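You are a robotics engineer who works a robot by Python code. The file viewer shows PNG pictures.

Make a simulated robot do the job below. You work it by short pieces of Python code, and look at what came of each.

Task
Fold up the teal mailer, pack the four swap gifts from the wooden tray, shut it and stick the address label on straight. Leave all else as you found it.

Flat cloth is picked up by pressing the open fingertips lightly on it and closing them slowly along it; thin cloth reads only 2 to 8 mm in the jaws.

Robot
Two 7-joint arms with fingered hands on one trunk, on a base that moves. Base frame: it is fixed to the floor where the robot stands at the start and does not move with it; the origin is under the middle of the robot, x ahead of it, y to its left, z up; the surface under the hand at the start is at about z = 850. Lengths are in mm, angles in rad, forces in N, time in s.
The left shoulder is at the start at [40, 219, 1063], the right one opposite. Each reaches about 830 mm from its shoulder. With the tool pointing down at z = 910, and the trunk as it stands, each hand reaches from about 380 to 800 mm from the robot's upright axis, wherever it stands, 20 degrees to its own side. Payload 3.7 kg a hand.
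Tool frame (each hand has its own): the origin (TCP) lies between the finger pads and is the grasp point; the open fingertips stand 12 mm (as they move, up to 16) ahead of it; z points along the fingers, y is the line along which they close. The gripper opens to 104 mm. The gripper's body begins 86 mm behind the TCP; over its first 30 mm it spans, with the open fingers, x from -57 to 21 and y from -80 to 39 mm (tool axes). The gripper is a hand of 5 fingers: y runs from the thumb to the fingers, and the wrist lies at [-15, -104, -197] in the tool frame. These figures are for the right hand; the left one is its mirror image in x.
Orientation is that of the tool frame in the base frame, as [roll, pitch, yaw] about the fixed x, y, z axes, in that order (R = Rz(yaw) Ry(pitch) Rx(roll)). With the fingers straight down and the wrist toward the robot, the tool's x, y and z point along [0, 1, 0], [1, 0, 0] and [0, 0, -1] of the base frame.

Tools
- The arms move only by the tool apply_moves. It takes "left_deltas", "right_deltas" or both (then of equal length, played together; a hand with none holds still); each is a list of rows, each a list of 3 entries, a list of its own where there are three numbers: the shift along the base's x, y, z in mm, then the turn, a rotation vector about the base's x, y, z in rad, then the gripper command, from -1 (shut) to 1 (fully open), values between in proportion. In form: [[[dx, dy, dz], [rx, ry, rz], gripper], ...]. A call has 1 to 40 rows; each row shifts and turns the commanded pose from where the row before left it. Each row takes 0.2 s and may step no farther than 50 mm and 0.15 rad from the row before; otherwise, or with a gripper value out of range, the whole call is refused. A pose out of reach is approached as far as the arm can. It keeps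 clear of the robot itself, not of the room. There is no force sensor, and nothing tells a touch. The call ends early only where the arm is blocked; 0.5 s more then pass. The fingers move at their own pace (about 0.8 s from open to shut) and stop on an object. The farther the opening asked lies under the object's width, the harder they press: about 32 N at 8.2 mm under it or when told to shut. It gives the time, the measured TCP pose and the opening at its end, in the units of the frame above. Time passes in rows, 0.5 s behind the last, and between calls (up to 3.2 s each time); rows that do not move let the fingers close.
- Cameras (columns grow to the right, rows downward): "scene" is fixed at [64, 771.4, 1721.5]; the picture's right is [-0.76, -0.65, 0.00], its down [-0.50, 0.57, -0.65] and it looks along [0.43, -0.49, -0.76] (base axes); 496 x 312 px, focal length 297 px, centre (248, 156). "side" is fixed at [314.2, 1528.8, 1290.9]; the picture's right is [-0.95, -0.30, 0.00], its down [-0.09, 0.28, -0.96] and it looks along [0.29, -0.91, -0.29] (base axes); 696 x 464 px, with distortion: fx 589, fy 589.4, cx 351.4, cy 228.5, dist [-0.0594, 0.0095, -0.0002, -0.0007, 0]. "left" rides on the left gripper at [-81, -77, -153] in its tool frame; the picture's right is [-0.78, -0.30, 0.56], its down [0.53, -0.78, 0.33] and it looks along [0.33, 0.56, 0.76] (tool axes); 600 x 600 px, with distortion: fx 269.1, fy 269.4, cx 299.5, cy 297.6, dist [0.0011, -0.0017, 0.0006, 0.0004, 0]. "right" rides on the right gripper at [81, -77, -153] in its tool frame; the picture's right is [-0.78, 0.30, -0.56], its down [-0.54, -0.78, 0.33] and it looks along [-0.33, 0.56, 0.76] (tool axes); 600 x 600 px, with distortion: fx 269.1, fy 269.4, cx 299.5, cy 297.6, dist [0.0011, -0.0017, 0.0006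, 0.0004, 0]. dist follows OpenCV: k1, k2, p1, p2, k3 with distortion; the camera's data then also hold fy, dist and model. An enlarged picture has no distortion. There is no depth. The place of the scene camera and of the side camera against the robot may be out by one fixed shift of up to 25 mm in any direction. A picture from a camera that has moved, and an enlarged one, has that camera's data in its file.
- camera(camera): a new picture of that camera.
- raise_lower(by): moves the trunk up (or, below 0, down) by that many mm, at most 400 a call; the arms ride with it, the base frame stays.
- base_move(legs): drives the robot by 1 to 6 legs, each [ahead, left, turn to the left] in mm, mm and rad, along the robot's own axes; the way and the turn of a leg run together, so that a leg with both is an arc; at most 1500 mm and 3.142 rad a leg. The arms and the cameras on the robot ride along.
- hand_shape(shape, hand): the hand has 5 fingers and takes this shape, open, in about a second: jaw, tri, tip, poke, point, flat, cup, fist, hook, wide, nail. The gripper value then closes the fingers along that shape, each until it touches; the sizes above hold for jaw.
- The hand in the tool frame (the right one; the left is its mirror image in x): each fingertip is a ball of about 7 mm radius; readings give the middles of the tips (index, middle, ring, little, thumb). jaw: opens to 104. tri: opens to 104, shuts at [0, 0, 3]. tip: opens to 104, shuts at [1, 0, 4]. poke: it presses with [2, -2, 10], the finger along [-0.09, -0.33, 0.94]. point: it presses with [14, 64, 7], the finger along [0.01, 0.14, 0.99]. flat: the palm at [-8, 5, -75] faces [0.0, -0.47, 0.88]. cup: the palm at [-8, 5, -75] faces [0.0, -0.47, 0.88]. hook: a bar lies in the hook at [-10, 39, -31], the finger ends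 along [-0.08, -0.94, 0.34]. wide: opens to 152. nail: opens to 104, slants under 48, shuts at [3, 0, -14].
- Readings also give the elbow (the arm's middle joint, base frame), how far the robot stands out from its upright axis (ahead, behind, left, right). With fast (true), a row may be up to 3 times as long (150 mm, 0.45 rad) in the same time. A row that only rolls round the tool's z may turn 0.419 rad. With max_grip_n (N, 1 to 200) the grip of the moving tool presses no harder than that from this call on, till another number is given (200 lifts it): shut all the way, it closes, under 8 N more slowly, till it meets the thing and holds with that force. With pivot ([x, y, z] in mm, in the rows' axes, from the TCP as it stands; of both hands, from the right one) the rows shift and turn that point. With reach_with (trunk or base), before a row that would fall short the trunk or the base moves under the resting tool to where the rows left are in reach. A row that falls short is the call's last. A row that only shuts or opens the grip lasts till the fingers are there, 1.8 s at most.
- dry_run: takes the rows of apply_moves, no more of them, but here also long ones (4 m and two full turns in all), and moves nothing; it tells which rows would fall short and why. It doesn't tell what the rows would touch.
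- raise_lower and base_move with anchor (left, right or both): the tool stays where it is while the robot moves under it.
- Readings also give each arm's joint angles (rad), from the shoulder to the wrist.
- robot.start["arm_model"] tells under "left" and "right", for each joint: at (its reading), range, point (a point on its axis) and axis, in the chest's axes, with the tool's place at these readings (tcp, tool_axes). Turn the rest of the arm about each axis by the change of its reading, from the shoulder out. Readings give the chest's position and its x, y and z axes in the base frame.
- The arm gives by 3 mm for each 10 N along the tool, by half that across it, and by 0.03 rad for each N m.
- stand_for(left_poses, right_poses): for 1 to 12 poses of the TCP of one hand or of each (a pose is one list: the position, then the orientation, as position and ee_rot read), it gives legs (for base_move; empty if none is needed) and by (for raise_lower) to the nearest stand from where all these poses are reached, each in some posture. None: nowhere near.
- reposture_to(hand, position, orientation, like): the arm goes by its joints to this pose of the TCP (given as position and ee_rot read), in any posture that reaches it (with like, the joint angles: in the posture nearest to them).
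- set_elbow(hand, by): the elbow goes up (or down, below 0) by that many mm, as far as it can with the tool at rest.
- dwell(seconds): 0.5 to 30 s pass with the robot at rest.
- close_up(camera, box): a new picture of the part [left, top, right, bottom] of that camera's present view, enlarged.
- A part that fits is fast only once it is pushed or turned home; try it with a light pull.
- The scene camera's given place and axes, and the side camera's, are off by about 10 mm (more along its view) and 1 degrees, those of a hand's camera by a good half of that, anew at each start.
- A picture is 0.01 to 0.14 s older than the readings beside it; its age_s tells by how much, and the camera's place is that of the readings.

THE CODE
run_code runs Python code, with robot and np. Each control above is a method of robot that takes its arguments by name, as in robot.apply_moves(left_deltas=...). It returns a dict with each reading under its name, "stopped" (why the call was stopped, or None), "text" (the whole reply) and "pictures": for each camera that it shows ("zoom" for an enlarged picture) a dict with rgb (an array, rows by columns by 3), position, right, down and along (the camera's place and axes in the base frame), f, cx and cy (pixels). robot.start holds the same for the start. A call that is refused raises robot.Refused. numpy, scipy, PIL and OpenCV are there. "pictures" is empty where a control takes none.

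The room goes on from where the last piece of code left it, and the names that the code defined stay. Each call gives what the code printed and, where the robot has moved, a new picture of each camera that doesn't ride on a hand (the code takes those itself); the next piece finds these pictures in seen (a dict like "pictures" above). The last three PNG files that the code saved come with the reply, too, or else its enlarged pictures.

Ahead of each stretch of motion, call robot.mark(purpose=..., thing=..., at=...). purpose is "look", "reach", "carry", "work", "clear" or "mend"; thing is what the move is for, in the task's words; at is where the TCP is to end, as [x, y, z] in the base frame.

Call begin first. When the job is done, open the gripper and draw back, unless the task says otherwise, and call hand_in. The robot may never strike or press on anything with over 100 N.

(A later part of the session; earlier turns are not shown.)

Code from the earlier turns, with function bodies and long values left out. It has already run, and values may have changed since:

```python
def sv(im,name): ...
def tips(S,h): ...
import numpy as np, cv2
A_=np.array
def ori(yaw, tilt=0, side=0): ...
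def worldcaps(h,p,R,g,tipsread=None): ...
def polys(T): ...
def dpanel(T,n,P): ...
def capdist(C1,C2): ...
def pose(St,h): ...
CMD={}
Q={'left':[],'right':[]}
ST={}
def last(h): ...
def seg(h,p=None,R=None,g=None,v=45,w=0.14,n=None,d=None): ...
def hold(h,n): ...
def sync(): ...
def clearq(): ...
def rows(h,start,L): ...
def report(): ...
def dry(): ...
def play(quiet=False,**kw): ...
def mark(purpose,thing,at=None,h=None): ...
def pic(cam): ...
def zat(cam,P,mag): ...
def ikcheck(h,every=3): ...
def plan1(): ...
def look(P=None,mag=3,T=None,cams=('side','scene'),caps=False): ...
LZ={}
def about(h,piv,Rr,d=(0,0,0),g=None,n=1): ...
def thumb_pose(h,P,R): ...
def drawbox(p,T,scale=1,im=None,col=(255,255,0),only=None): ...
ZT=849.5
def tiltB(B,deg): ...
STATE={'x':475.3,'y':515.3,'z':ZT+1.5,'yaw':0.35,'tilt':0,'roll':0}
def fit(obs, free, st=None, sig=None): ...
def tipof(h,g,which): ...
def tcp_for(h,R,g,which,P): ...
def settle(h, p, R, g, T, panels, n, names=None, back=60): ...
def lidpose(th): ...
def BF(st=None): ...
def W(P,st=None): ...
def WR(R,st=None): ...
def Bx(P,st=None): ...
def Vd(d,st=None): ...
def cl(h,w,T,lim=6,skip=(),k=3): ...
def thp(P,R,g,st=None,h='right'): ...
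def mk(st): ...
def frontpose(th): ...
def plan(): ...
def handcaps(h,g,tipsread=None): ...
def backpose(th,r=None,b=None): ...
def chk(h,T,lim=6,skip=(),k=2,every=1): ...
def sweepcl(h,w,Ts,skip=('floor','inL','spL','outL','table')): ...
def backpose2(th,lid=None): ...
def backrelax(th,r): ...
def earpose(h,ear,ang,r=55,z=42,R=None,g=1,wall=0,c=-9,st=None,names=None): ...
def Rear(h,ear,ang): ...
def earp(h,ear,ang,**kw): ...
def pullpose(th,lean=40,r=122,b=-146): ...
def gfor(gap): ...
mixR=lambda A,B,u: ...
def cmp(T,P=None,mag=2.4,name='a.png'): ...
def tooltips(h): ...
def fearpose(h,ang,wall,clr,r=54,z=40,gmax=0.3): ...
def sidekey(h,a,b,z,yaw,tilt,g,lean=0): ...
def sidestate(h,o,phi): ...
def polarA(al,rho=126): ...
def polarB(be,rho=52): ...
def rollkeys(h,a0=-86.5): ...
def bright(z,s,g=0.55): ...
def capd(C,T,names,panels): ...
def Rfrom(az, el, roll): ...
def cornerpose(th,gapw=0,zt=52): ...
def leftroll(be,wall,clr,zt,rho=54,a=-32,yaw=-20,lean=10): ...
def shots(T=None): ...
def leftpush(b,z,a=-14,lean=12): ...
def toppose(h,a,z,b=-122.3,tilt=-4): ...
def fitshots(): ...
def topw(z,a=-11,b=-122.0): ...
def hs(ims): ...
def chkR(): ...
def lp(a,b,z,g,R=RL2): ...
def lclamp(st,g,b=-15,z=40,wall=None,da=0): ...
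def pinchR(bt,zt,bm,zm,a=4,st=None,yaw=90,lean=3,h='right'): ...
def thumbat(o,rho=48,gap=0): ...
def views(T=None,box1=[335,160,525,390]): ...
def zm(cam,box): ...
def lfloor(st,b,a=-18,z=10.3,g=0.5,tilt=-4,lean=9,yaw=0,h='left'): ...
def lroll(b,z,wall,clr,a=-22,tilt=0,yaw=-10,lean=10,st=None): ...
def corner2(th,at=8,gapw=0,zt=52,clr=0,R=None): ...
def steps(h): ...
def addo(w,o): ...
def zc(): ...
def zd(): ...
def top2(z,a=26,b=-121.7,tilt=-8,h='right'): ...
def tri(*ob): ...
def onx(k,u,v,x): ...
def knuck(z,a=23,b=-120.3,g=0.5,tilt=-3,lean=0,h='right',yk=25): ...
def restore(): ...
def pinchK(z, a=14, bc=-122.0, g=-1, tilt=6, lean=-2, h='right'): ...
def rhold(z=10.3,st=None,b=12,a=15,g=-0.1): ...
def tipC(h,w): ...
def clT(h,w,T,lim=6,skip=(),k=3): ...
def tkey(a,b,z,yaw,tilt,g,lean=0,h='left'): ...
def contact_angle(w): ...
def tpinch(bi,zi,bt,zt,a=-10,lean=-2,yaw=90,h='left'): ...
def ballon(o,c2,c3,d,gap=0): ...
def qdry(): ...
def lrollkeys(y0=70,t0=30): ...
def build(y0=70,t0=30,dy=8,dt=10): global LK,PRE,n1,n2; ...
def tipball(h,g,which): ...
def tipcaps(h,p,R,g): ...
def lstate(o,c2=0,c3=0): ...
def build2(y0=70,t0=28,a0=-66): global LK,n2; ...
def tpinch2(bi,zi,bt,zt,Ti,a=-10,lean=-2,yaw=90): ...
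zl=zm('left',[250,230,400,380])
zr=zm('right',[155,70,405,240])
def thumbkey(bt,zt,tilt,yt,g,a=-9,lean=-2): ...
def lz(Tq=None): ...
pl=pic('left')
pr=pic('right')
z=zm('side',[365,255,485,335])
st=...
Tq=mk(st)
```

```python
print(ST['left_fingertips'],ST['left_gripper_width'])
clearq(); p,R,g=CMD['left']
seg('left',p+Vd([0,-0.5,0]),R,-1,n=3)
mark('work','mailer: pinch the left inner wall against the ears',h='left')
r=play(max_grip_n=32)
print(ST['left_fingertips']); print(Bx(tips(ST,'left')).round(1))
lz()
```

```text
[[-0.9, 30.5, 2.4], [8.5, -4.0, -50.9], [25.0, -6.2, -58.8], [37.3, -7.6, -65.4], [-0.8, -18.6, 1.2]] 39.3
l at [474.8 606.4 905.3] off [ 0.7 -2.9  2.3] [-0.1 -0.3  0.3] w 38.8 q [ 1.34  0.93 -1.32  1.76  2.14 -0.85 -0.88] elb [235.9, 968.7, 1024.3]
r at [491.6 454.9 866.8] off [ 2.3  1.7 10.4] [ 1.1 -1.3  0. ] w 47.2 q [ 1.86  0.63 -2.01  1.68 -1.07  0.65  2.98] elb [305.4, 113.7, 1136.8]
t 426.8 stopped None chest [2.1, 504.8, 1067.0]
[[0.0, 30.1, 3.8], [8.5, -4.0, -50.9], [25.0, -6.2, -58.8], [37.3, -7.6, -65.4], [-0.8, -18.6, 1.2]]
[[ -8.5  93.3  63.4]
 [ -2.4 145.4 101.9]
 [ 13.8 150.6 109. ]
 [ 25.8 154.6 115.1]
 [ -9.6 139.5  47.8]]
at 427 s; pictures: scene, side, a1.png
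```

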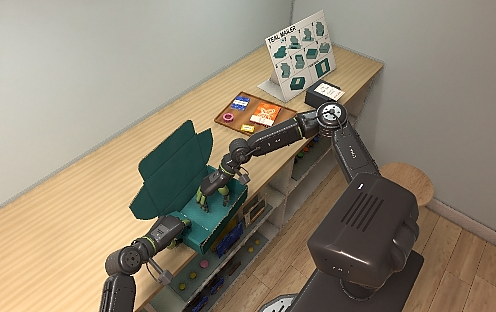

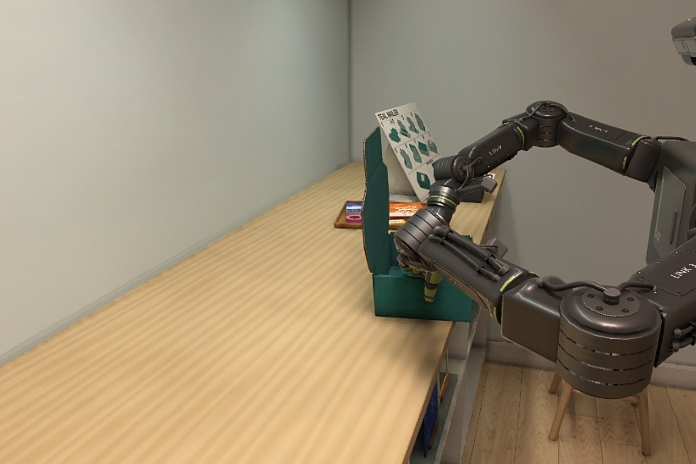

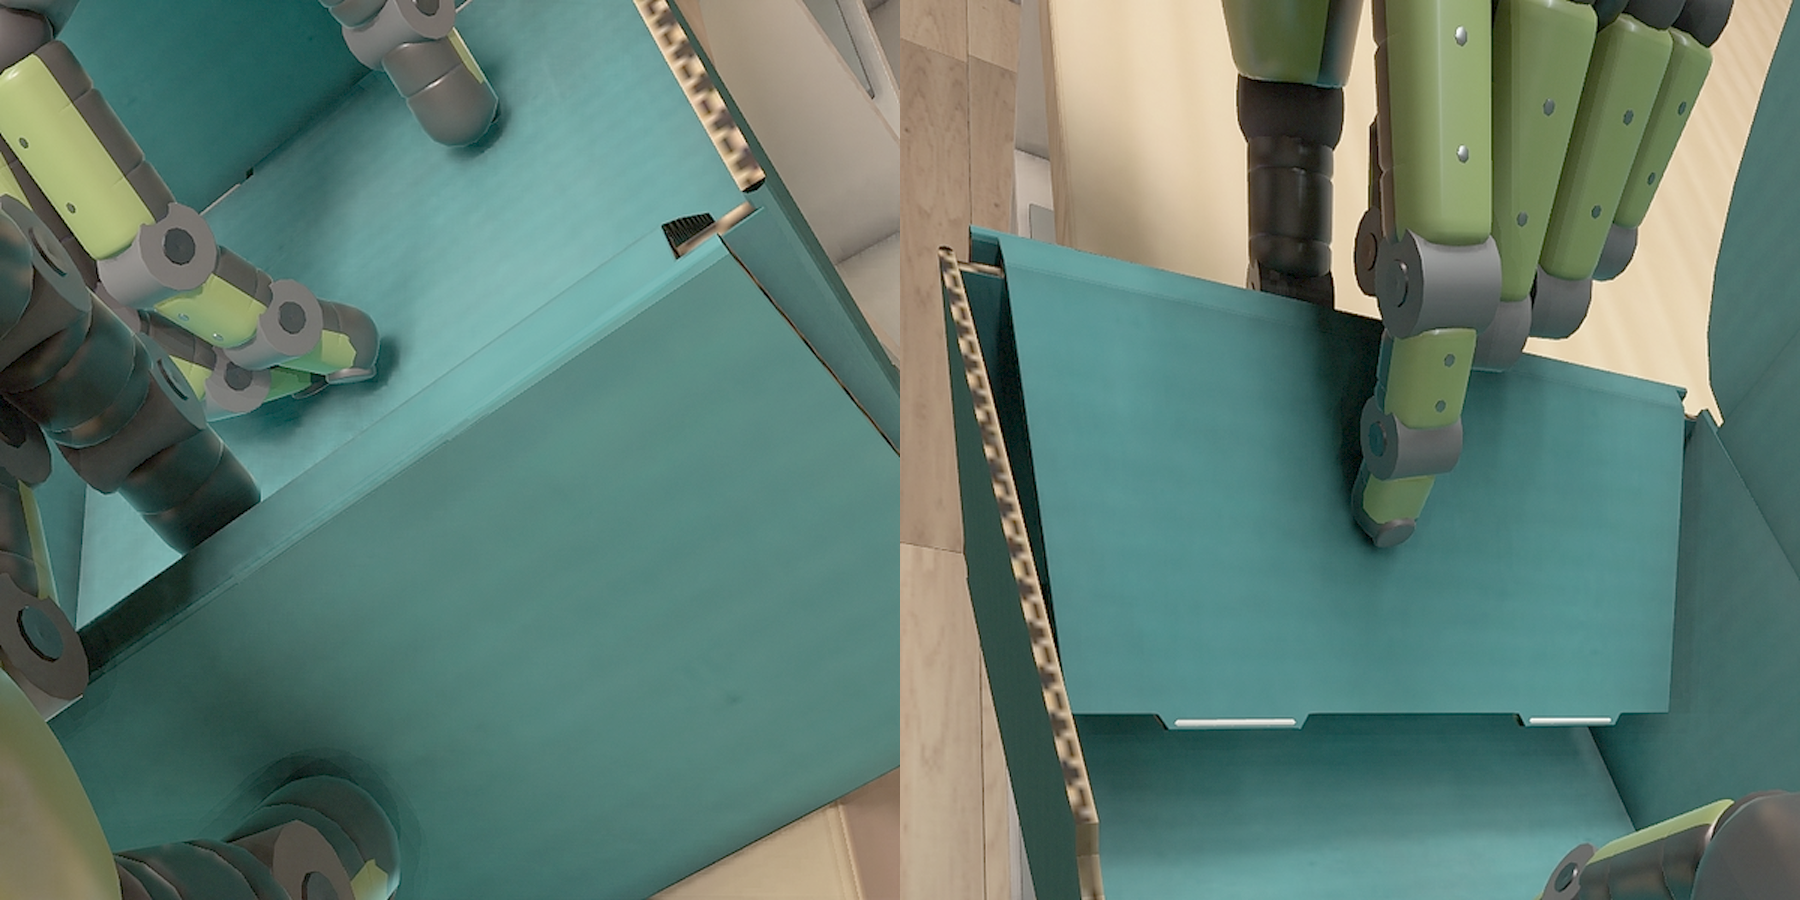

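```python
clearq(); p,R,g=CMD['left']
Q['left']+=[(p,R,-0.19),(p,R,-1.0),(p,R,-1.0)]
mark('work','mailer: pinch the left inner wall against the ears',h='left')
r=play(max_grip_n=26)
print(ST['left_fingertips']); print(Bx(tips(ST,'left')).round(1))
lz()
```

```text
l at [474.5 607.4 904.5] off [ 0.4 -1.9  1.5] [-0.  -0.2  0.2] w 35.6 q [ 1.34  0.93 -1.32  1.76  2.14 -0.85 -0.88] elb [235.9, 968.7, 1024.3]
r at [491.8 455.  867.1] off [ 2.5  1.8 10.7] [ 1.2 -1.4  0. ] w 46.8 q [ 1.86  0.63 -2.01  1.68 -1.07  0.65  2.98] elb [305.4, 113.7, 1136.8]
t 428.7 stopped None chest [2.1, 504.9, 1067.0]
[[0.5, 32.4, 3.9], [8.5, -4.3, -50.1], [25.5, -7.2, -57.0], [35.9, -8.0, -63.3], [-0.1, -15.1, 2.7]]
[[ -8.2  92.2  63.3]
 [ -2.4 146.3 100.3]
 [ 14.3 151.8 106.2]
 [ 24.4 155.  112.2]
 [ -9.  136.8  46.9]]
at 429 s; pictures: scene, side, a1.png
```

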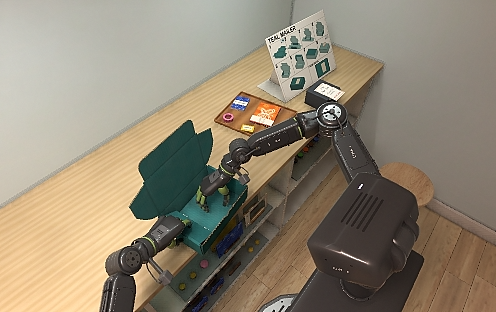

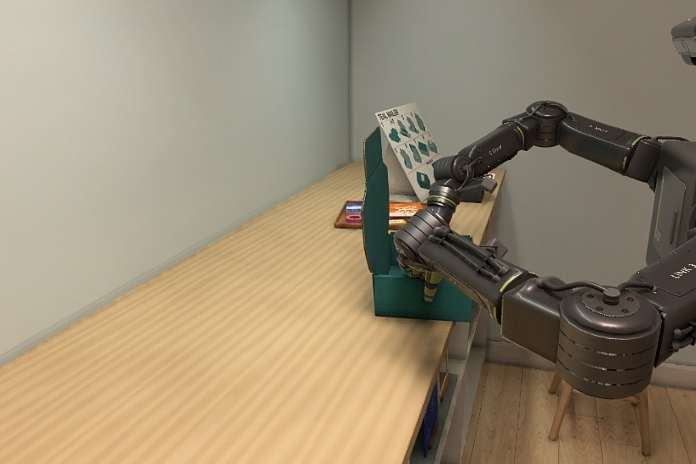

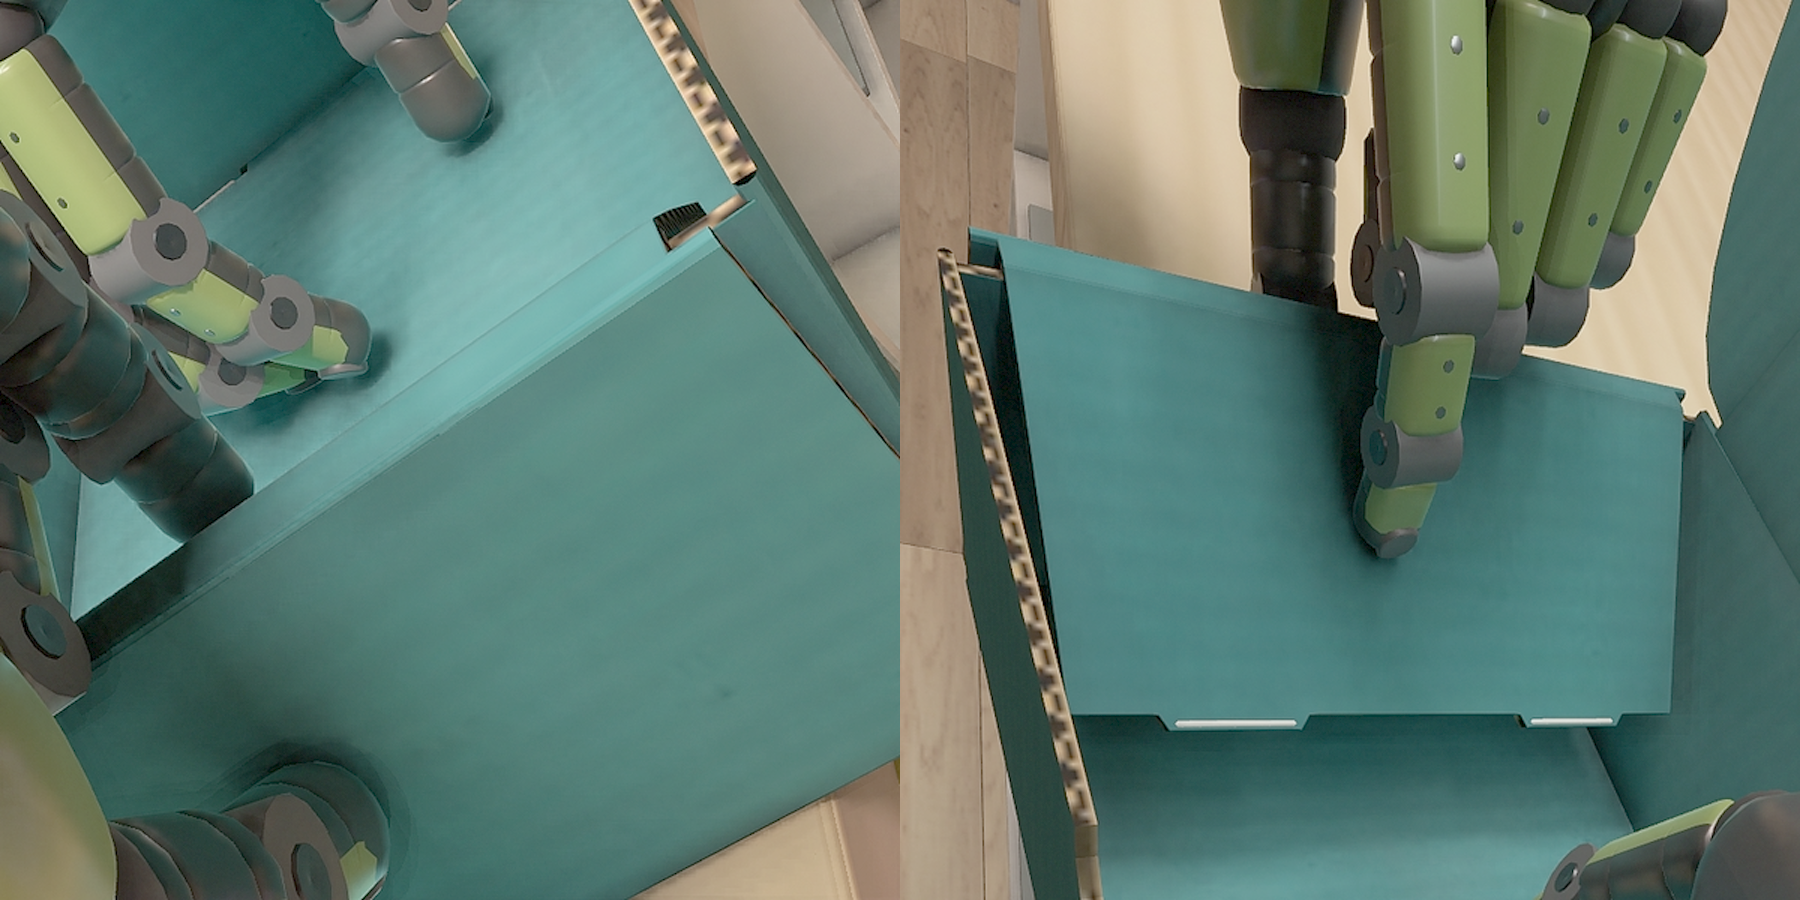

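```python
STATE.update(x=501.3,y=487.3,yaw=8.2,front=85.7)
def rthumb(g,tilt,z=10.3,a=-60,b=-16,yaw=62,lean=8):
    R=WR(ori(yaw,tilt,lean)); return tcp_for('right',R,g,'thumb',W([a,b,z])),R,float(g)
pl_,Rl_=pose(ST,'left'); CLf=tipcaps('left',pl_,Rl_,0.07)
def phi_for(w):
    C=worldcaps('right',*w); nm=[c[0] for c in C]
    for ph in range(120,181):
        if capd(C,mk(lstate(89,55,ph-55)),nm,['inL'])>0: return ph
for g,tilt in [(-0.1,7.5),(0.2,6.5),(0.5,5.5),(0.65,5),(0.8,4.5)]:
    w=rthumb(g,tilt); P=Bx([w[0]+w[1]@tipof('right',g,n) for n in ('index','middle','ring','little','thumb')])
    print(g,Bx(w[0]).round(1),P[:3].round(0).tolist(),'phi',phi_for(w),cl('right',w,mk(lstate(89,55,95)),14,skip=('floor','table','inL'),k=2),capdist(worldcaps('right',*w),CLf))
print(Bx(CMD['right'][0]),Bx(tips(ST,'right')).round(1))
```

```text
-0.1 [-45.4  10.6  16.8] [[-37.0, 41.0, 18.0], [-22.0, 33.0, 15.0], [-7.0, 26.0, 17.0]] phi 120 [(8.7, 'thumbD', 'front'), (9.1, 'thumbB', 'front')] (np.float64(40.0), 'middleP', 'index')
0.2 [-41.8  17.5  17. ] [[-30.0, 54.0, 19.0], [-15.0, 47.0, 16.0], [1.0, 39.0, 18.0]] phi 131 [(9.8, 'thumbD', 'front'), (11.8, 'thumb', 'front')] (np.float64(28.0), 'indexP', 'index')
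0.5 [-38.2  24.3  17. ] [[-22.0, 68.0, 19.0], [-7.0, 60.0, 16.0], [8.0, 53.0, 18.0]] phi 143 [(11.5, 'thumbD', 'front'), (13.0, 'thumb', 'front')] (np.float64(16.9), 'indexP', 'index')
0.65 [-36.4  27.7  16.8] [[-19.0, 75.0, 19.0], [-4.0, 67.0, 16.0], [12.0, 60.0, 17.0]] phi 150 [(12.7, 'thumbD', 'front'), (13.0, 'thumb', 'front')] (np.float64(11.9), 'indexD', 'index')
0.8 [-34.6  31.2  16.6] [[-15.0, 82.0, 19.0], [-0.0, 74.0, 15.0], [16.0, 67.0, 17.0]] phi 156 [(13.0, 'thumb', 'front')] (np.float64(7.3), 'indexP', 'index')
[-16.77 -32.03   6.86] [[  0.6  -3.3  14.4]
 [ 13.9 -13.5  11.9]
 [ 27.  -23.9  12.9]
 [ 41.5 -33.3  22.1]
 [-34.2 -53.8  15.2]]
at 429 s; pictures: none, as the robot has not moved
```

```python
clearq(); p,R,g=CMD['right']; w1=rthumb(-0.1,7.5)
Q['right']+=[(p+A_([0,0,13.]),R,g)]
for u,dz in ((0.3,6),(0.68,7),(0.95,3.5)):
    Q['right'].append(((p+A_([0,0,11.]))*(1-u)+w1[0]*u+A_([0,0,dz]),mixR(R,w1[1],u),g))
Q['right']+=[rthumb(-0.1,7.5,z=7),rthumb(-0.1,7.5,z=2.3)]
for g_,t_ in [(0.1,6.9),(0.3,6.2),(0.48,5.6),(0.65,5)]: Q['right'].append(rthumb(g_,t_,z=2.3))
hold('right',1)
print(steps('right'),qdry())
for w in Q['right'][:6]: print(cl('right',w,mk(lstate(89,55,72)),8,k=3))
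mark('work','mailer: push the left inner wall out',h='right')
r=play()
print(ST['left_fingertips']); print(Bx(tips(ST,'left')).round(1)); print(Bx(tips(ST,'right')).round(1))
def lz(Tq=None):
    zl=zm('left',[250,230,400,380]); LZ['z8']=(zl,1.5); zr=zat('right',W([0,110,40]),2.2); LZ['z9']=(zr,1.5)
    f=lambda z,on: bright(z,1.5,0.55) if Tq is None else drawbox(z,Tq,1.5,bright(z,1.5,0.55),only=on)
    sv(hs([f(zl,['outL','spL','inL']),f(zr,['outL','spL','inL','floor'])]),'a1.png')
lz()
```

```text
(np.float64(19.542562275492347), np.float64(0.09647952356921047)) every row is in reach
[(2.8, 'middle', 'floor'), (3.6, 'ring', 'floor'), (5.8, 'middle', 'table')]
[]
[]
[(3.6, 'thumb', 'floor'), (6.6, 'thumb', 'table')]
[(-3.5, 'thumb', 'floor'), (-0.5, 'thumb', 'table'), (1.6, 'middle', 'floor')]
[(-7.5, 'thumb', 'floor'), (-5.2, 'thumb', 'table'), (-3.1, 'middle', 'floor')]
l at [474.8 609.2 902.5] off [ 0.7 -0.1 -0.5] [ 0.2 -0.1  0.5] w 25.3 q [ 1.34  0.94 -1.32  1.76  2.14 -0.86 -0.88] elb [238.0, 968.4, 1025.6]
r at [460.8 509.4 864.4] off [-0.5 -0.2  6.1] [-1.8  0.3  0.2] w 87.9 q [ 1.83  0.55 -1.96  1.72 -1.08  0.61  2.88] elb [321.0, 140.8, 1132.5]
t 431.4 stopped None chest [3.9, 506.7, 1067.9]
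[[0.3, 23.9, 2.6], [9.3, -4.0, -52.3], [25.0, -6.1, -59.5], [36.1, -7.0, -66.3], [-0.2, -11.0, 1.6]]
[[ -8.3 101.2  59.3]
 [ -1.6 147.4 100.5]
 [ 13.8 152.3 107. ]
 [ 24.6 155.8 113.4]
 [ -9.1 134.1  47.5]]
[[-20.8  70.3  12.7]
 [ -4.8  66.5  12.9]
 [ 10.9  58.6  13.4]
 [ 24.9  50.4  27.3]
 [-62.2 -18.8   9. ]]
at 431 s; pictures: scene, side, a1.png
```

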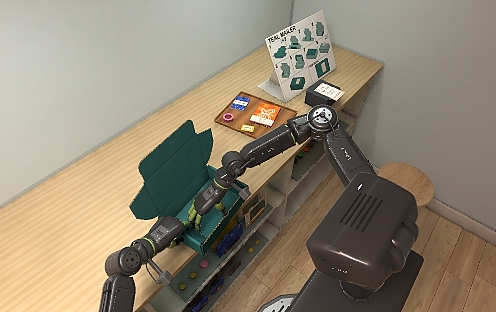

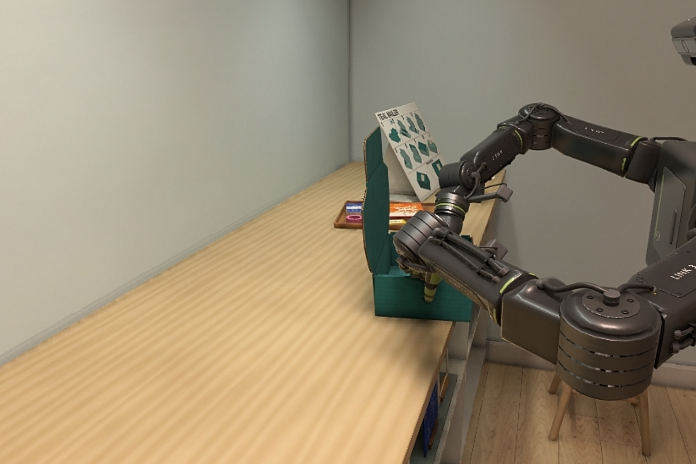

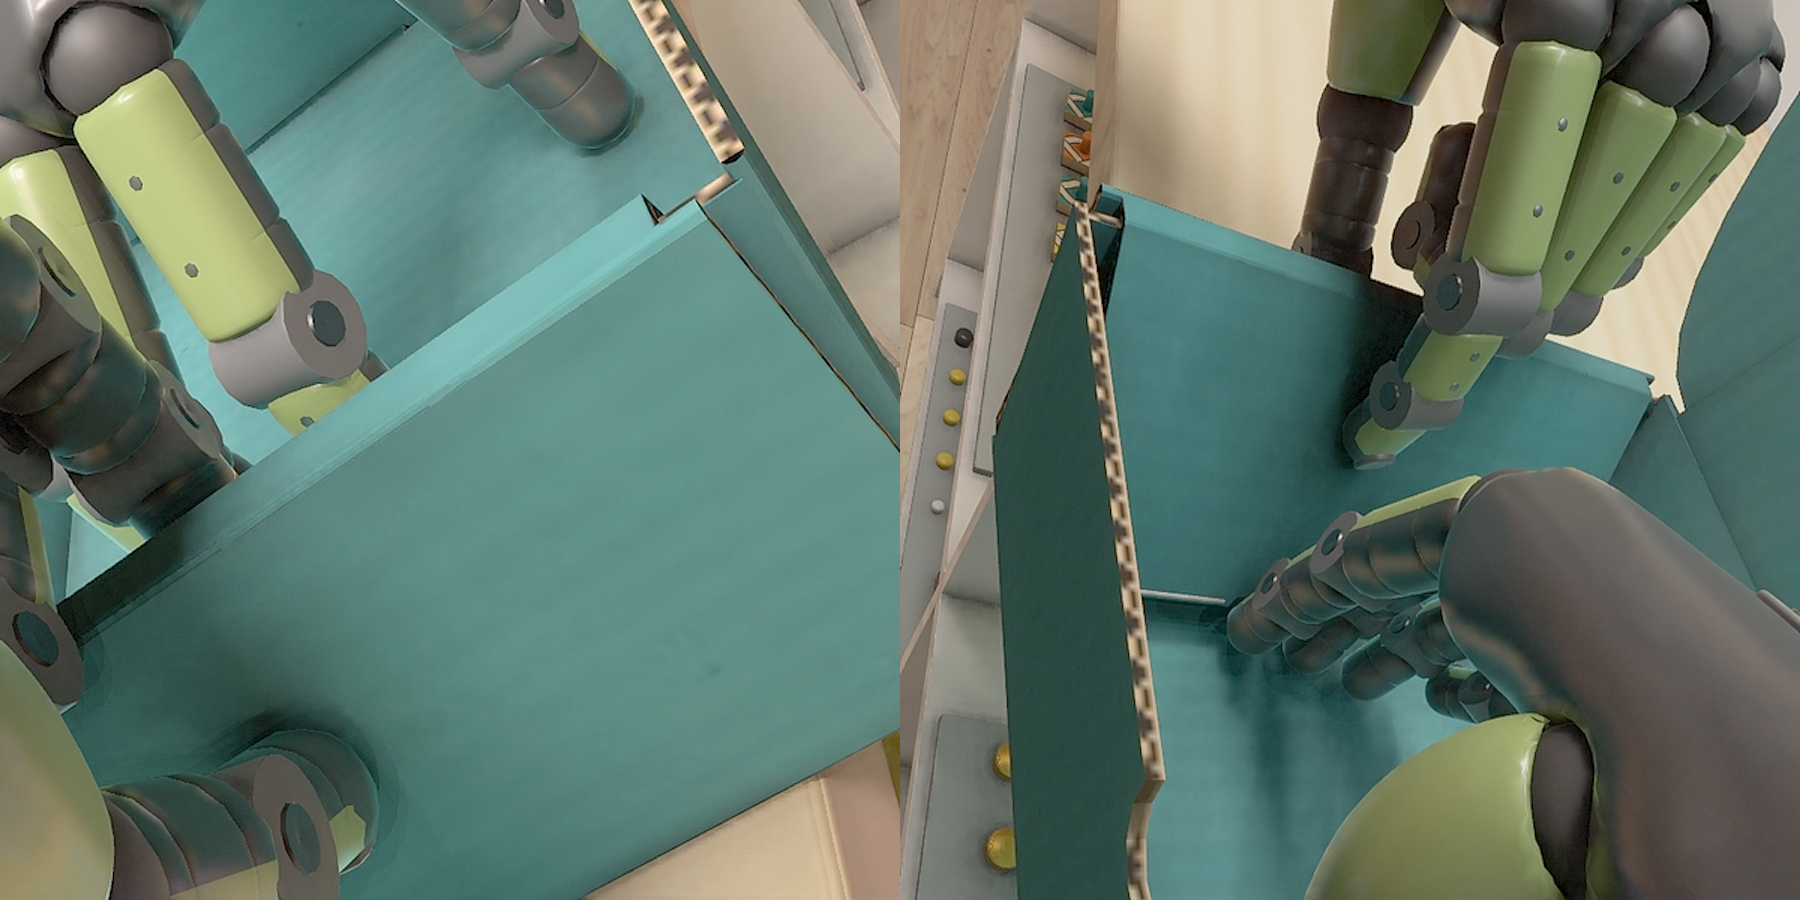

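```python
pl_,Rl_=pose(ST,'left')
def leftcaps(ph):
    bi,zi=ballon(90,57,ph-57,27); yi=((W([-9,bi,zi])-pl_)@Rl_)[1]
    return tipcaps('left',pl_,Rl_,float(np.clip((yi-7)/47.3*2-1,-1,1)))
Pm=Bx(CMD['right'][0]+CMD['right'][1]@tipof('right',0.65,'index')); print(Pm)
def rfing(tilt,zmid,yaw,g,gf=0.65,lean=8,P=Pm):
    R=WR(ori(yaw,tilt,lean)); p=tcp_for('right',R,gf,'index',W([P[0],P[1]-1.5,0])); p[2]+=ZT+zmid-(p+R@tipof('right',gf,'middle'))[2]; return p,R,float(g)
for yaw in (50,55):
    wa=rfing(-2,3.3,yaw,-0.9); wb=rfing(9,9,yaw,-0.9); th=Bx(wb[0]+wb[1]@tipof('right',-0.9,'thumb')); print('yaw',yaw,'thumb',Bx(wa[0]+wa[1]@tipof('right',-0.9,'thumb')).round(1),th.round(1))
    for g,tilt in [(0.4,6),(0.7,5.2),(0.85,5),(1.0,4.6)]:
        w=rthumb(g,tilt,z=9,a=th[0],b=th[1],yaw=yaw); ph=phi_for(w) or 181; P=Bx([w[0]+w[1]@tipof('right',g,n) for n in ('index','middle','ring','little','thumb')])
        print(g,P[:4].round(0).tolist(),'phi',ph,cl('right',w,mk(lstate(89,55,95)),14,skip=('floor','table','inL'),k=2),capdist(worldcaps('right',*w),leftcaps(min(ph,180)-3)))
```

```text
[-18.61  74.8   10.86]
yaw 50 thumb [-52.9  23.2   8. ] [-52.3  23.8   2.1]
0.4 [[-1.0, 94.0, 18.0], [12.0, 84.0, 15.0], [25.0, 73.0, 17.0], [37.0, 60.0, 30.0]] phi 165 [] (np.float64(1.5), 'indexD', 'index')
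0.7 [[9.0, 106.0, 18.0], [22.0, 95.0, 15.0], [35.0, 85.0, 17.0], [47.0, 71.0, 32.0]] phi 176 [(7.6, 'index', 'beL'), (10.1, 'indexD', 'beL')] (np.float64(3.6), 'indexD', 'index')
0.85 [[14.0, 112.0, 18.0], [27.0, 101.0, 15.0], [40.0, 91.0, 17.0], [51.0, 77.0, 33.0]] phi 181 [(1.7, 'index', 'beL'), (5.1, 'index', 'outL')] (np.float64(5.0), 'indexP', 'index')
1.0 [[19.0, 118.0, 18.0], [32.0, 107.0, 15.0], [45.0, 97.0, 17.0], [56.0, 82.0, 33.0]] phi 181 [(-4.2, 'index', 'beL'), (-0.8, 'index', 'outL')] (np.float64(2.5), 'indexP', 'midKP')
yaw 55 thumb [-48.4  20.4   8. ] [-47.9  21.    2.1]
0.4 [[-3.0, 96.0, 18.0], [11.0, 86.0, 15.0], [25.0, 77.0, 17.0], [38.0, 65.0, 30.0]] phi 167 [] (np.float64(0.3), 'indexD', 'index')
0.7 [[6.0, 108.0, 18.0], [20.0, 99.0, 15.0], [34.0, 90.0, 17.0], [46.0, 77.0, 32.0]] phi 178 [(5.4, 'index', 'beL'), (7.9, 'indexD', 'beL')] (np.float64(1.3), 'indexD', 'index')
0.85 [[10.0, 115.0, 18.0], [24.0, 105.0, 15.0], [39.0, 96.0, 17.0], [51.0, 83.0, 33.0]] phi 181 [(-0.9, 'index', 'beL'), (2.5, 'index', 'outL')] (np.float64(1.9), 'indexP', 'index')
1.0 [[15.0, 121.0, 18.0], [28.0, 112.0, 15.0], [43.0, 102.0, 17.0], [55.0, 89.0, 33.0]] phi 181 [(-7.3, 'index', 'beL'), (-3.9, 'index', 'outL')] (np.float64(0.7), 'indexP', 'midKP')
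at 431 s; pictures: none, as the robot has not moved
```

```python
clearq()
Q['right']+=[rfing(0.5,4.5,58,0.65,lean=9),rfing(-3.5,3.3,54,0.3,lean=10),rfing(-3.5,3.3,51,-0.2,lean=10),rfing(-3.5,3.3,49,-0.65,lean=10),rfing(-3.5,3.3,49,-0.85,lean=10),rfing(3,5,49,-0.85,lean=11)]
wb=rfing(9,9,49,-0.85,lean=12); th=Bx(wb[0]+wb[1]@tipof('right',-0.85,'thumb')); print(th)
def rth2(g,tilt,z=2.3): return rthumb(g,tilt,z=z,a=th[0],b=th[1],yaw=49,lean=12)
Q['right'].append(rth2(-0.85,10.5))
nA=len(Q['right'])
for g,tilt in [(-0.5,9.5),(-0.15,8.8),(0.2,8.2),(0.5,7.6),(0.72,7.2),(0.88,7)]:
    Q['right'].append(rth2(g,tilt)); w=rth2(g,tilt,9)
    gf=max(g,0.65); P=Bx([w[0]+w[1]@tipof('right',gf,n) for n in ('index','middle','ring','little')]); w2=(w[0],w[1],gf); ph=phi_for(w2) or 181
    print(g,P.round(0).tolist(),'phi',ph,capdist(worldcaps('right',*w2),leftcaps(min(ph,180)-3)))
hold('right',1)
print(steps('right'),qdry())
for w in Q['right'][:nA]: print(Bx([w[0]+w[1]@tipof('right',0.65,n) for n in ('index','middle','ring')]+[w[0]+w[1]@tipof('right',w[2],'thumb')]).round(1).tolist())
```

```text
[-54.03  23.53   2.64]
-0.5 [[-13.0, 80.0, 21.0], [-0.0, 70.0, 17.0], [14.0, 59.0, 18.0], [25.0, 44.0, 31.0]] phi 154 (np.float64(13.8), 'indexD', 'index')
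-0.15 [[-7.0, 87.0, 22.0], [6.0, 76.0, 18.0], [19.0, 66.0, 18.0], [31.0, 51.0, 31.0]] phi 158 (np.float64(8.1), 'indexD', 'index')
0.2 [[-1.0, 94.0, 22.0], [12.0, 83.0, 18.0], [25.0, 73.0, 18.0], [37.0, 58.0, 32.0]] phi 164 (np.float64(4.9), 'indexD', 'index')
0.5 [[4.0, 99.0, 22.0], [17.0, 89.0, 18.0], [30.0, 78.0, 18.0], [42.0, 64.0, 32.0]] phi 169 (np.float64(4.3), 'indexD', 'index')
0.72 [[9.0, 105.0, 22.0], [22.0, 95.0, 18.0], [35.0, 84.0, 18.0], [47.0, 69.0, 32.0]] phi 174 (np.float64(5.4), 'indexD', 'index')
0.88 [[14.0, 111.0, 23.0], [27.0, 101.0, 18.0], [41.0, 90.0, 19.0], [52.0, 75.0, 33.0]] phi 180 (np.float64(7.6), 'indexD', 'index')
(np.float64(8.984725287849727), np.float64(0.1320564735061587)) every row is in reach
[[-18.6, 73.3, 8.0], [-4.5, 64.5, 4.5], [10.7, 56.2, 5.8], [-66.4, -14.7, 7.2]]
[[-18.6, 73.3, 7.1], [-5.3, 63.4, 3.3], [9.3, 54.1, 4.3], [-67.1, -3.8, 12.4]]
[[-18.6, 73.3, 7.1], [-5.9, 62.7, 3.3], [8.2, 52.6, 4.3], [-63.1, 8.8, 11.4]]
[[-18.6, 73.3, 7.1], [-6.2, 62.2, 3.3], [7.5, 51.7, 4.3], [-57.9, 19.0, 10.4]]
[[-18.6, 73.3, 7.1], [-6.2, 62.2, 3.3], [7.5, 51.7, 4.3], [-54.6, 22.9, 10.0]]
[[-18.6, 73.3, 9.0], [-6.0, 62.6, 5.0], [7.7, 52.0, 5.8], [-54.5, 22.9, 4.9]]
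[[-18.8, 73.1, 14.5], [-5.9, 62.9, 10.3], [7.8, 52.2, 10.9], [-54.0, 23.5, 2.3]]
at 431 s; pictures: scene, side
```

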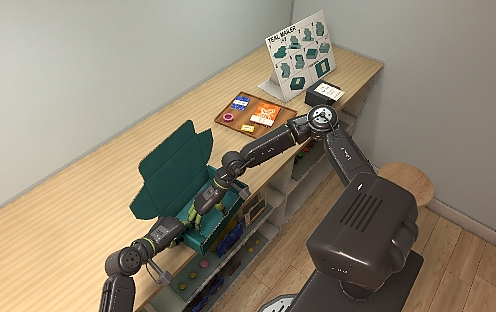

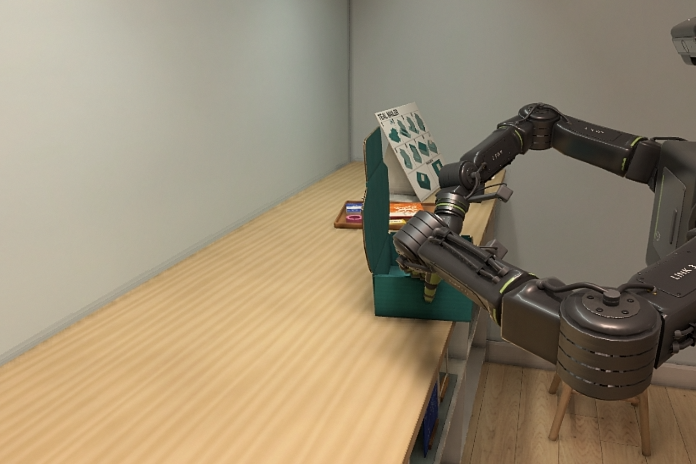

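```python
Q['right']=Q['right'][:nA+4]; hold('right',1)
mark('work','mailer: push the left inner wall out',h='right')
r=play()
print(ST['left_fingertips']); print(Bx(tips(ST,'left')).round(1)); print(ST['right_fingertips']); print(Bx(tips(ST,'right')).round(1))
lz()
```

```text
l at [474.7 608.  902.1] off [ 0.6 -1.3 -0.9] [ 0.2 -0.2  0.4] w 16.3 q [ 1.34  0.94 -1.32  1.76  2.14 -0.86 -0.88] elb [235.7, 968.5, 1028.8]
r at [470.6 538.7 867. ] off [ 1.1 -2.2  6.9] [-0.3  0.3  0. ] w 83.1 q [ 2.08  0.35 -2.36  1.76 -0.52  0.19  2.75] elb [314.2, 192.5, 1205.4]
t 435.7 stopped None chest [3.6, 504.0, 1068.0]
[[-0.6, 19.0, 3.3], [9.6, -2.1, -58.9], [26.6, -3.7, -64.8], [36.0, -6.3, -70.7], [-0.3, -4.8, 2.3]]
[[ -9.5 104.4  56.4]
 [ -2.  146.8 107. ]
 [ 14.7 150.8 112.6]
 [ 23.9 155.5 117.4]
 [ -9.3 126.9  48.7]]
[[4.6, 39.3, 5.5], [-11.7, 46.3, 4.6], [-26.8, 46.1, 0.3], [-41.9, 46.0, -14.2], [1.1, -67.8, -3.0]]
[[ -1.4  88.8  18.1]
 [ 15.6  83.7  16.4]
 [ 27.2  73.2  17.4]
 [ 39.6  60.4  28.3]
 [-67.8   4.5  12.1]]
at 436 s; pictures: scene, side, a1.png
```

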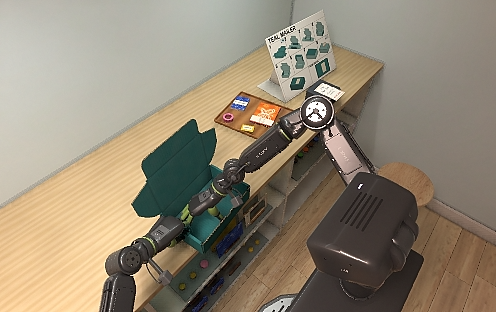

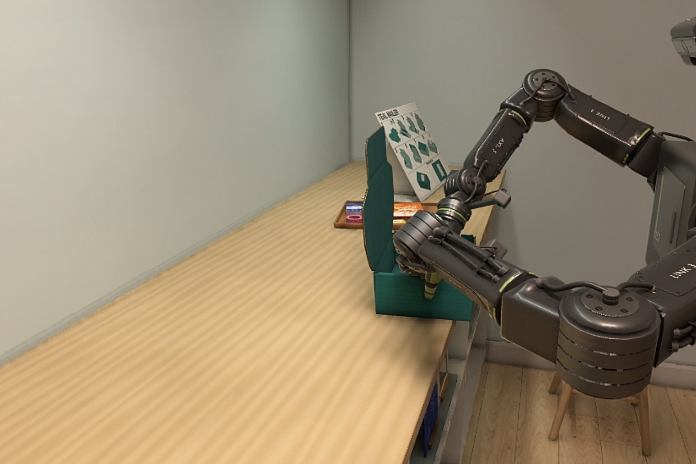

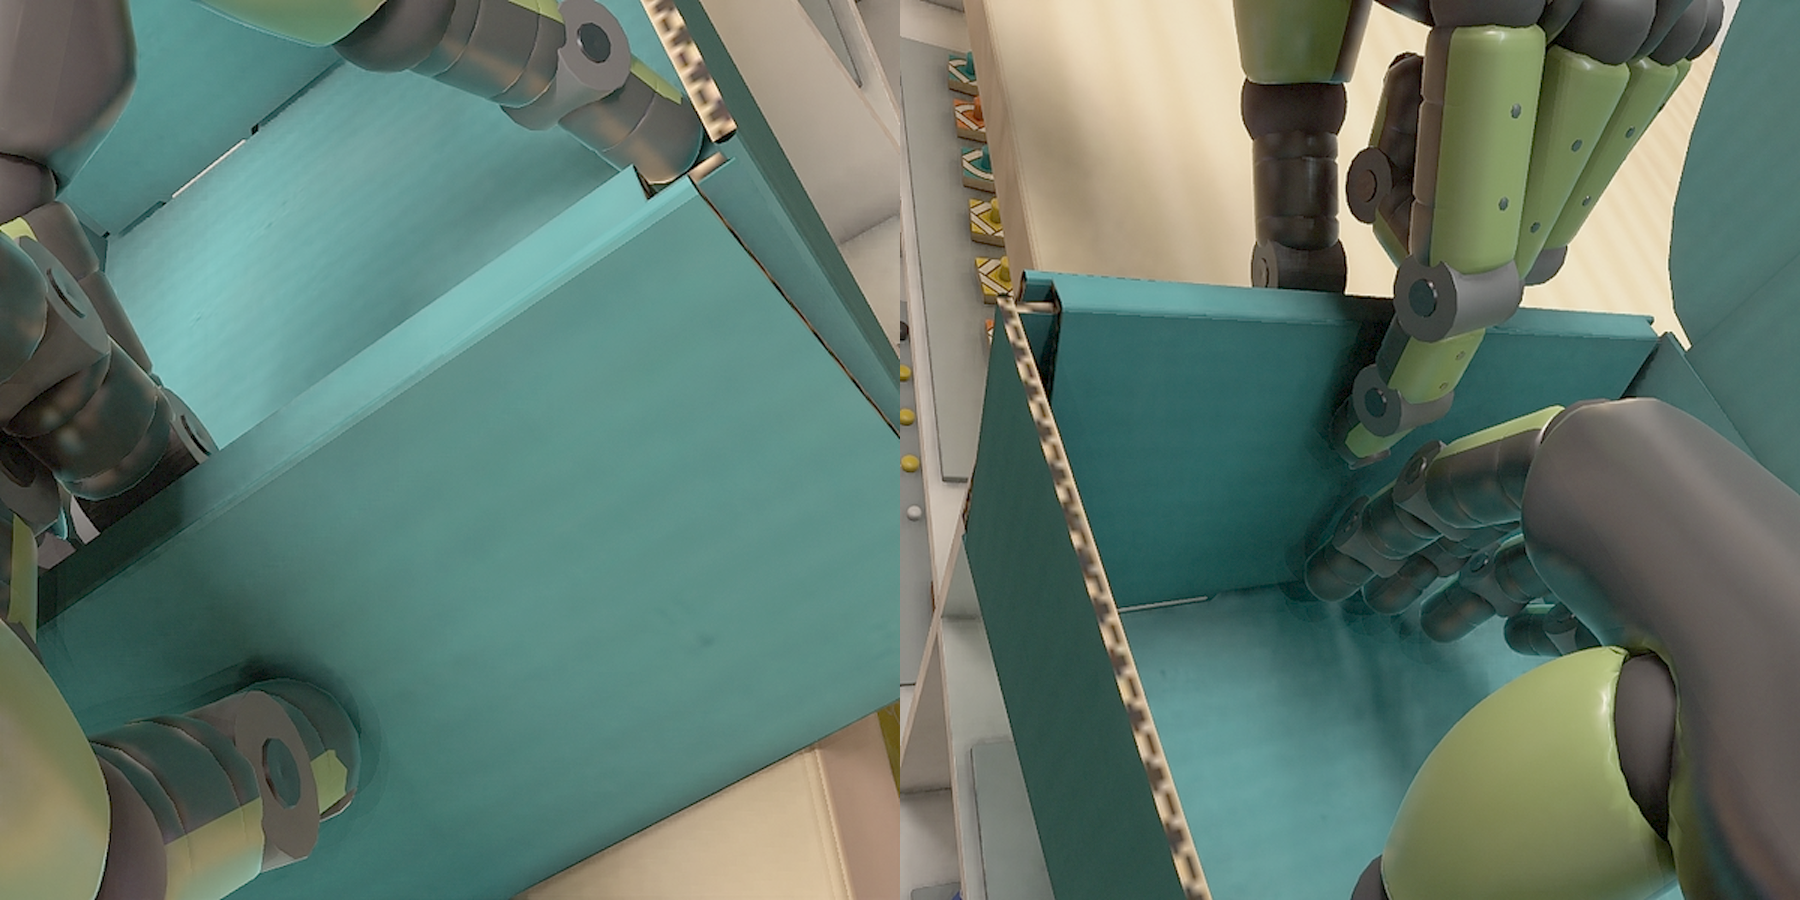

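```python
views(mk(dict(lstate(90,57,113),y=480)))
```

```text
at 436 s; pictures: a.png, b.png
```

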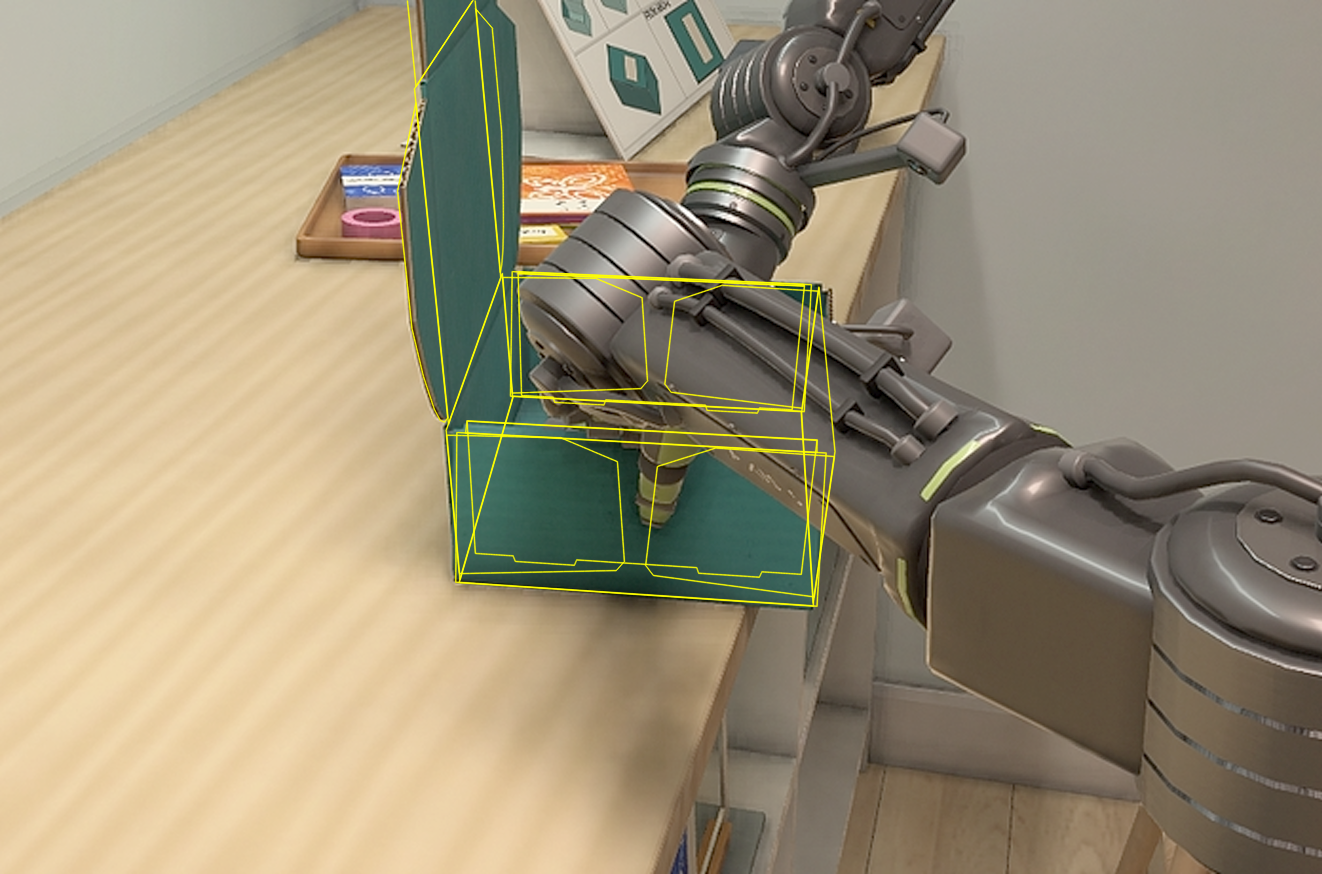

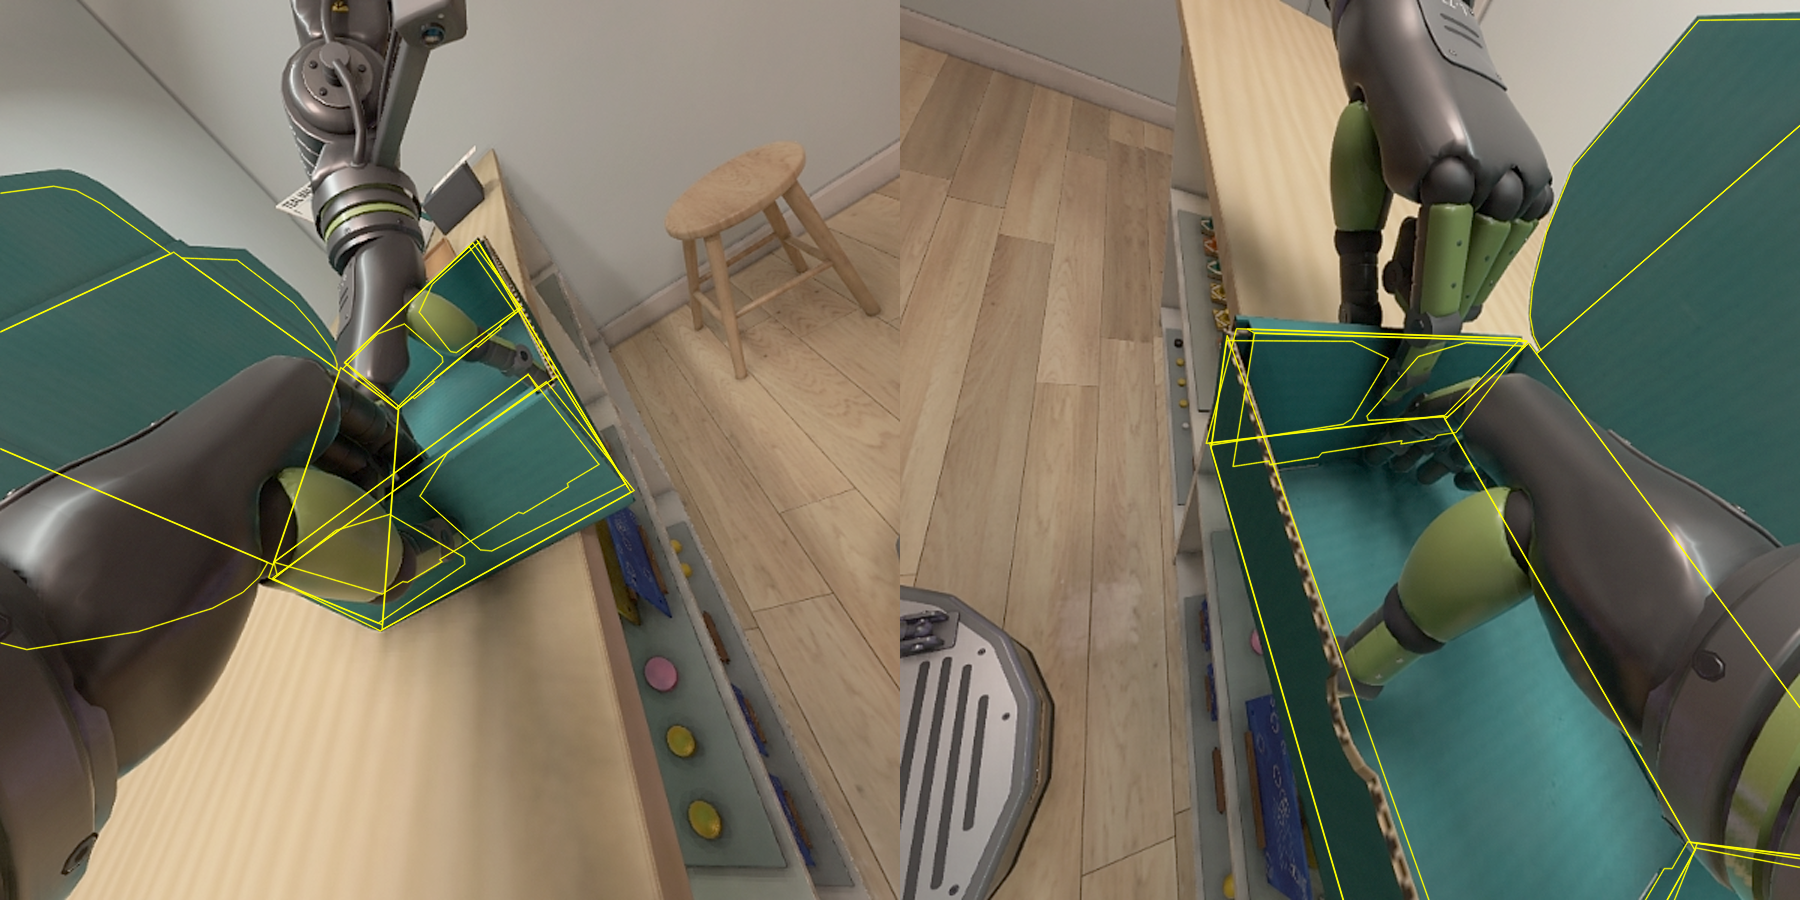

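```python
st=fit([('z1',455,582,'outL',83,125.7,-1.5),('z1',815,607,'outL',-83,125.7,-1.5),('z1',831,290,'front',-156.4,-122.6,0),('z1',446,430,'back',156.4,122.6,0),('z1',514,24,'flR',286,-180,0),('l',634,492,'outL',-83,125.7,-1.5),('l',381,632,'outL',83,125.7,-1.5),('l',483,238,'front',-156.4,-122.6,0),('l',556,379,'front',-156.4,122.6,0),('z8',692,177,'outL',-83,200.8,-1.5),('z9',1025-900,273,'outL',-83,200.8,0),('z9',1006-900,297,'front',-156.4,122.6,0),('z9',1212-900,599,'inL',-29,283.7,-1.5),('z9',1060-900,310,'inL',-79,207.6,-1.5),('z9',1655-900,340,'inL',79,207.6,-1.5)],['x','y','yaw','outL','spL','inL','front','back'],dict(lstate(90,57,110),y=480,yaw=6),sig={'spL':6,'outL':5,'front':3,'back':2})
Tq=mk(st); print([(n,round(dpanel(Tq,'outL',p[None])[0],1),round(dpanel(Tq,'inL',p[None])[0],1)) for n,p in zip('it',tips(ST,'left')[[0,4]])],[round(dpanel(Tq,'inL',p[None])[0],1) for p in tips(ST,'right')[:2]])
print(Bx(tips(ST,'left'),st).round(1)); print(Bx(tips(ST,'right'),st).round(1))
z=zat('right',W([-35,108,6],st),6); LZ['z7']=(z,1.5); z2=zat('left',W([-75,122,76],st),6)
sv(hs([bright(z,1.5,0.45),bright(z2,1.5,0.6)]),'a1.png')
```

```text
{'x': 498.2, 'y': 480.8, 'yaw': 6.6, 'outL': 89.4, 'spL': 74.6, 'inL': 91.6, 'front': 86.0, 'back': 85.9} res [0.4 1.5 1.  1.4 1.7 3.  1.1 1.9 1.  0.3 1.2 0.3 0.1 0.7 2.3]
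[('i', np.float64(14.6), np.float64(2.5)), ('t', np.float64(5.0), np.float64(18.3))] [np.float64(7.8), np.float64(11.8)]
[[ -8.4 110.2  56.4]
 [ -2.1 152.8 107. ]
 [ 14.5 157.3 112.6]
 [ 23.5 162.3 117.4]
 [ -8.9 132.7  48.7]]
[[  0.1  94.9  18.1]
 [ 17.2  90.2  16.4]
 [ 29.   80.   17.4]
 [ 41.9  67.6  28.3]
 [-64.    8.8  12.1]]
at 436 s; pictures: a1.png
```

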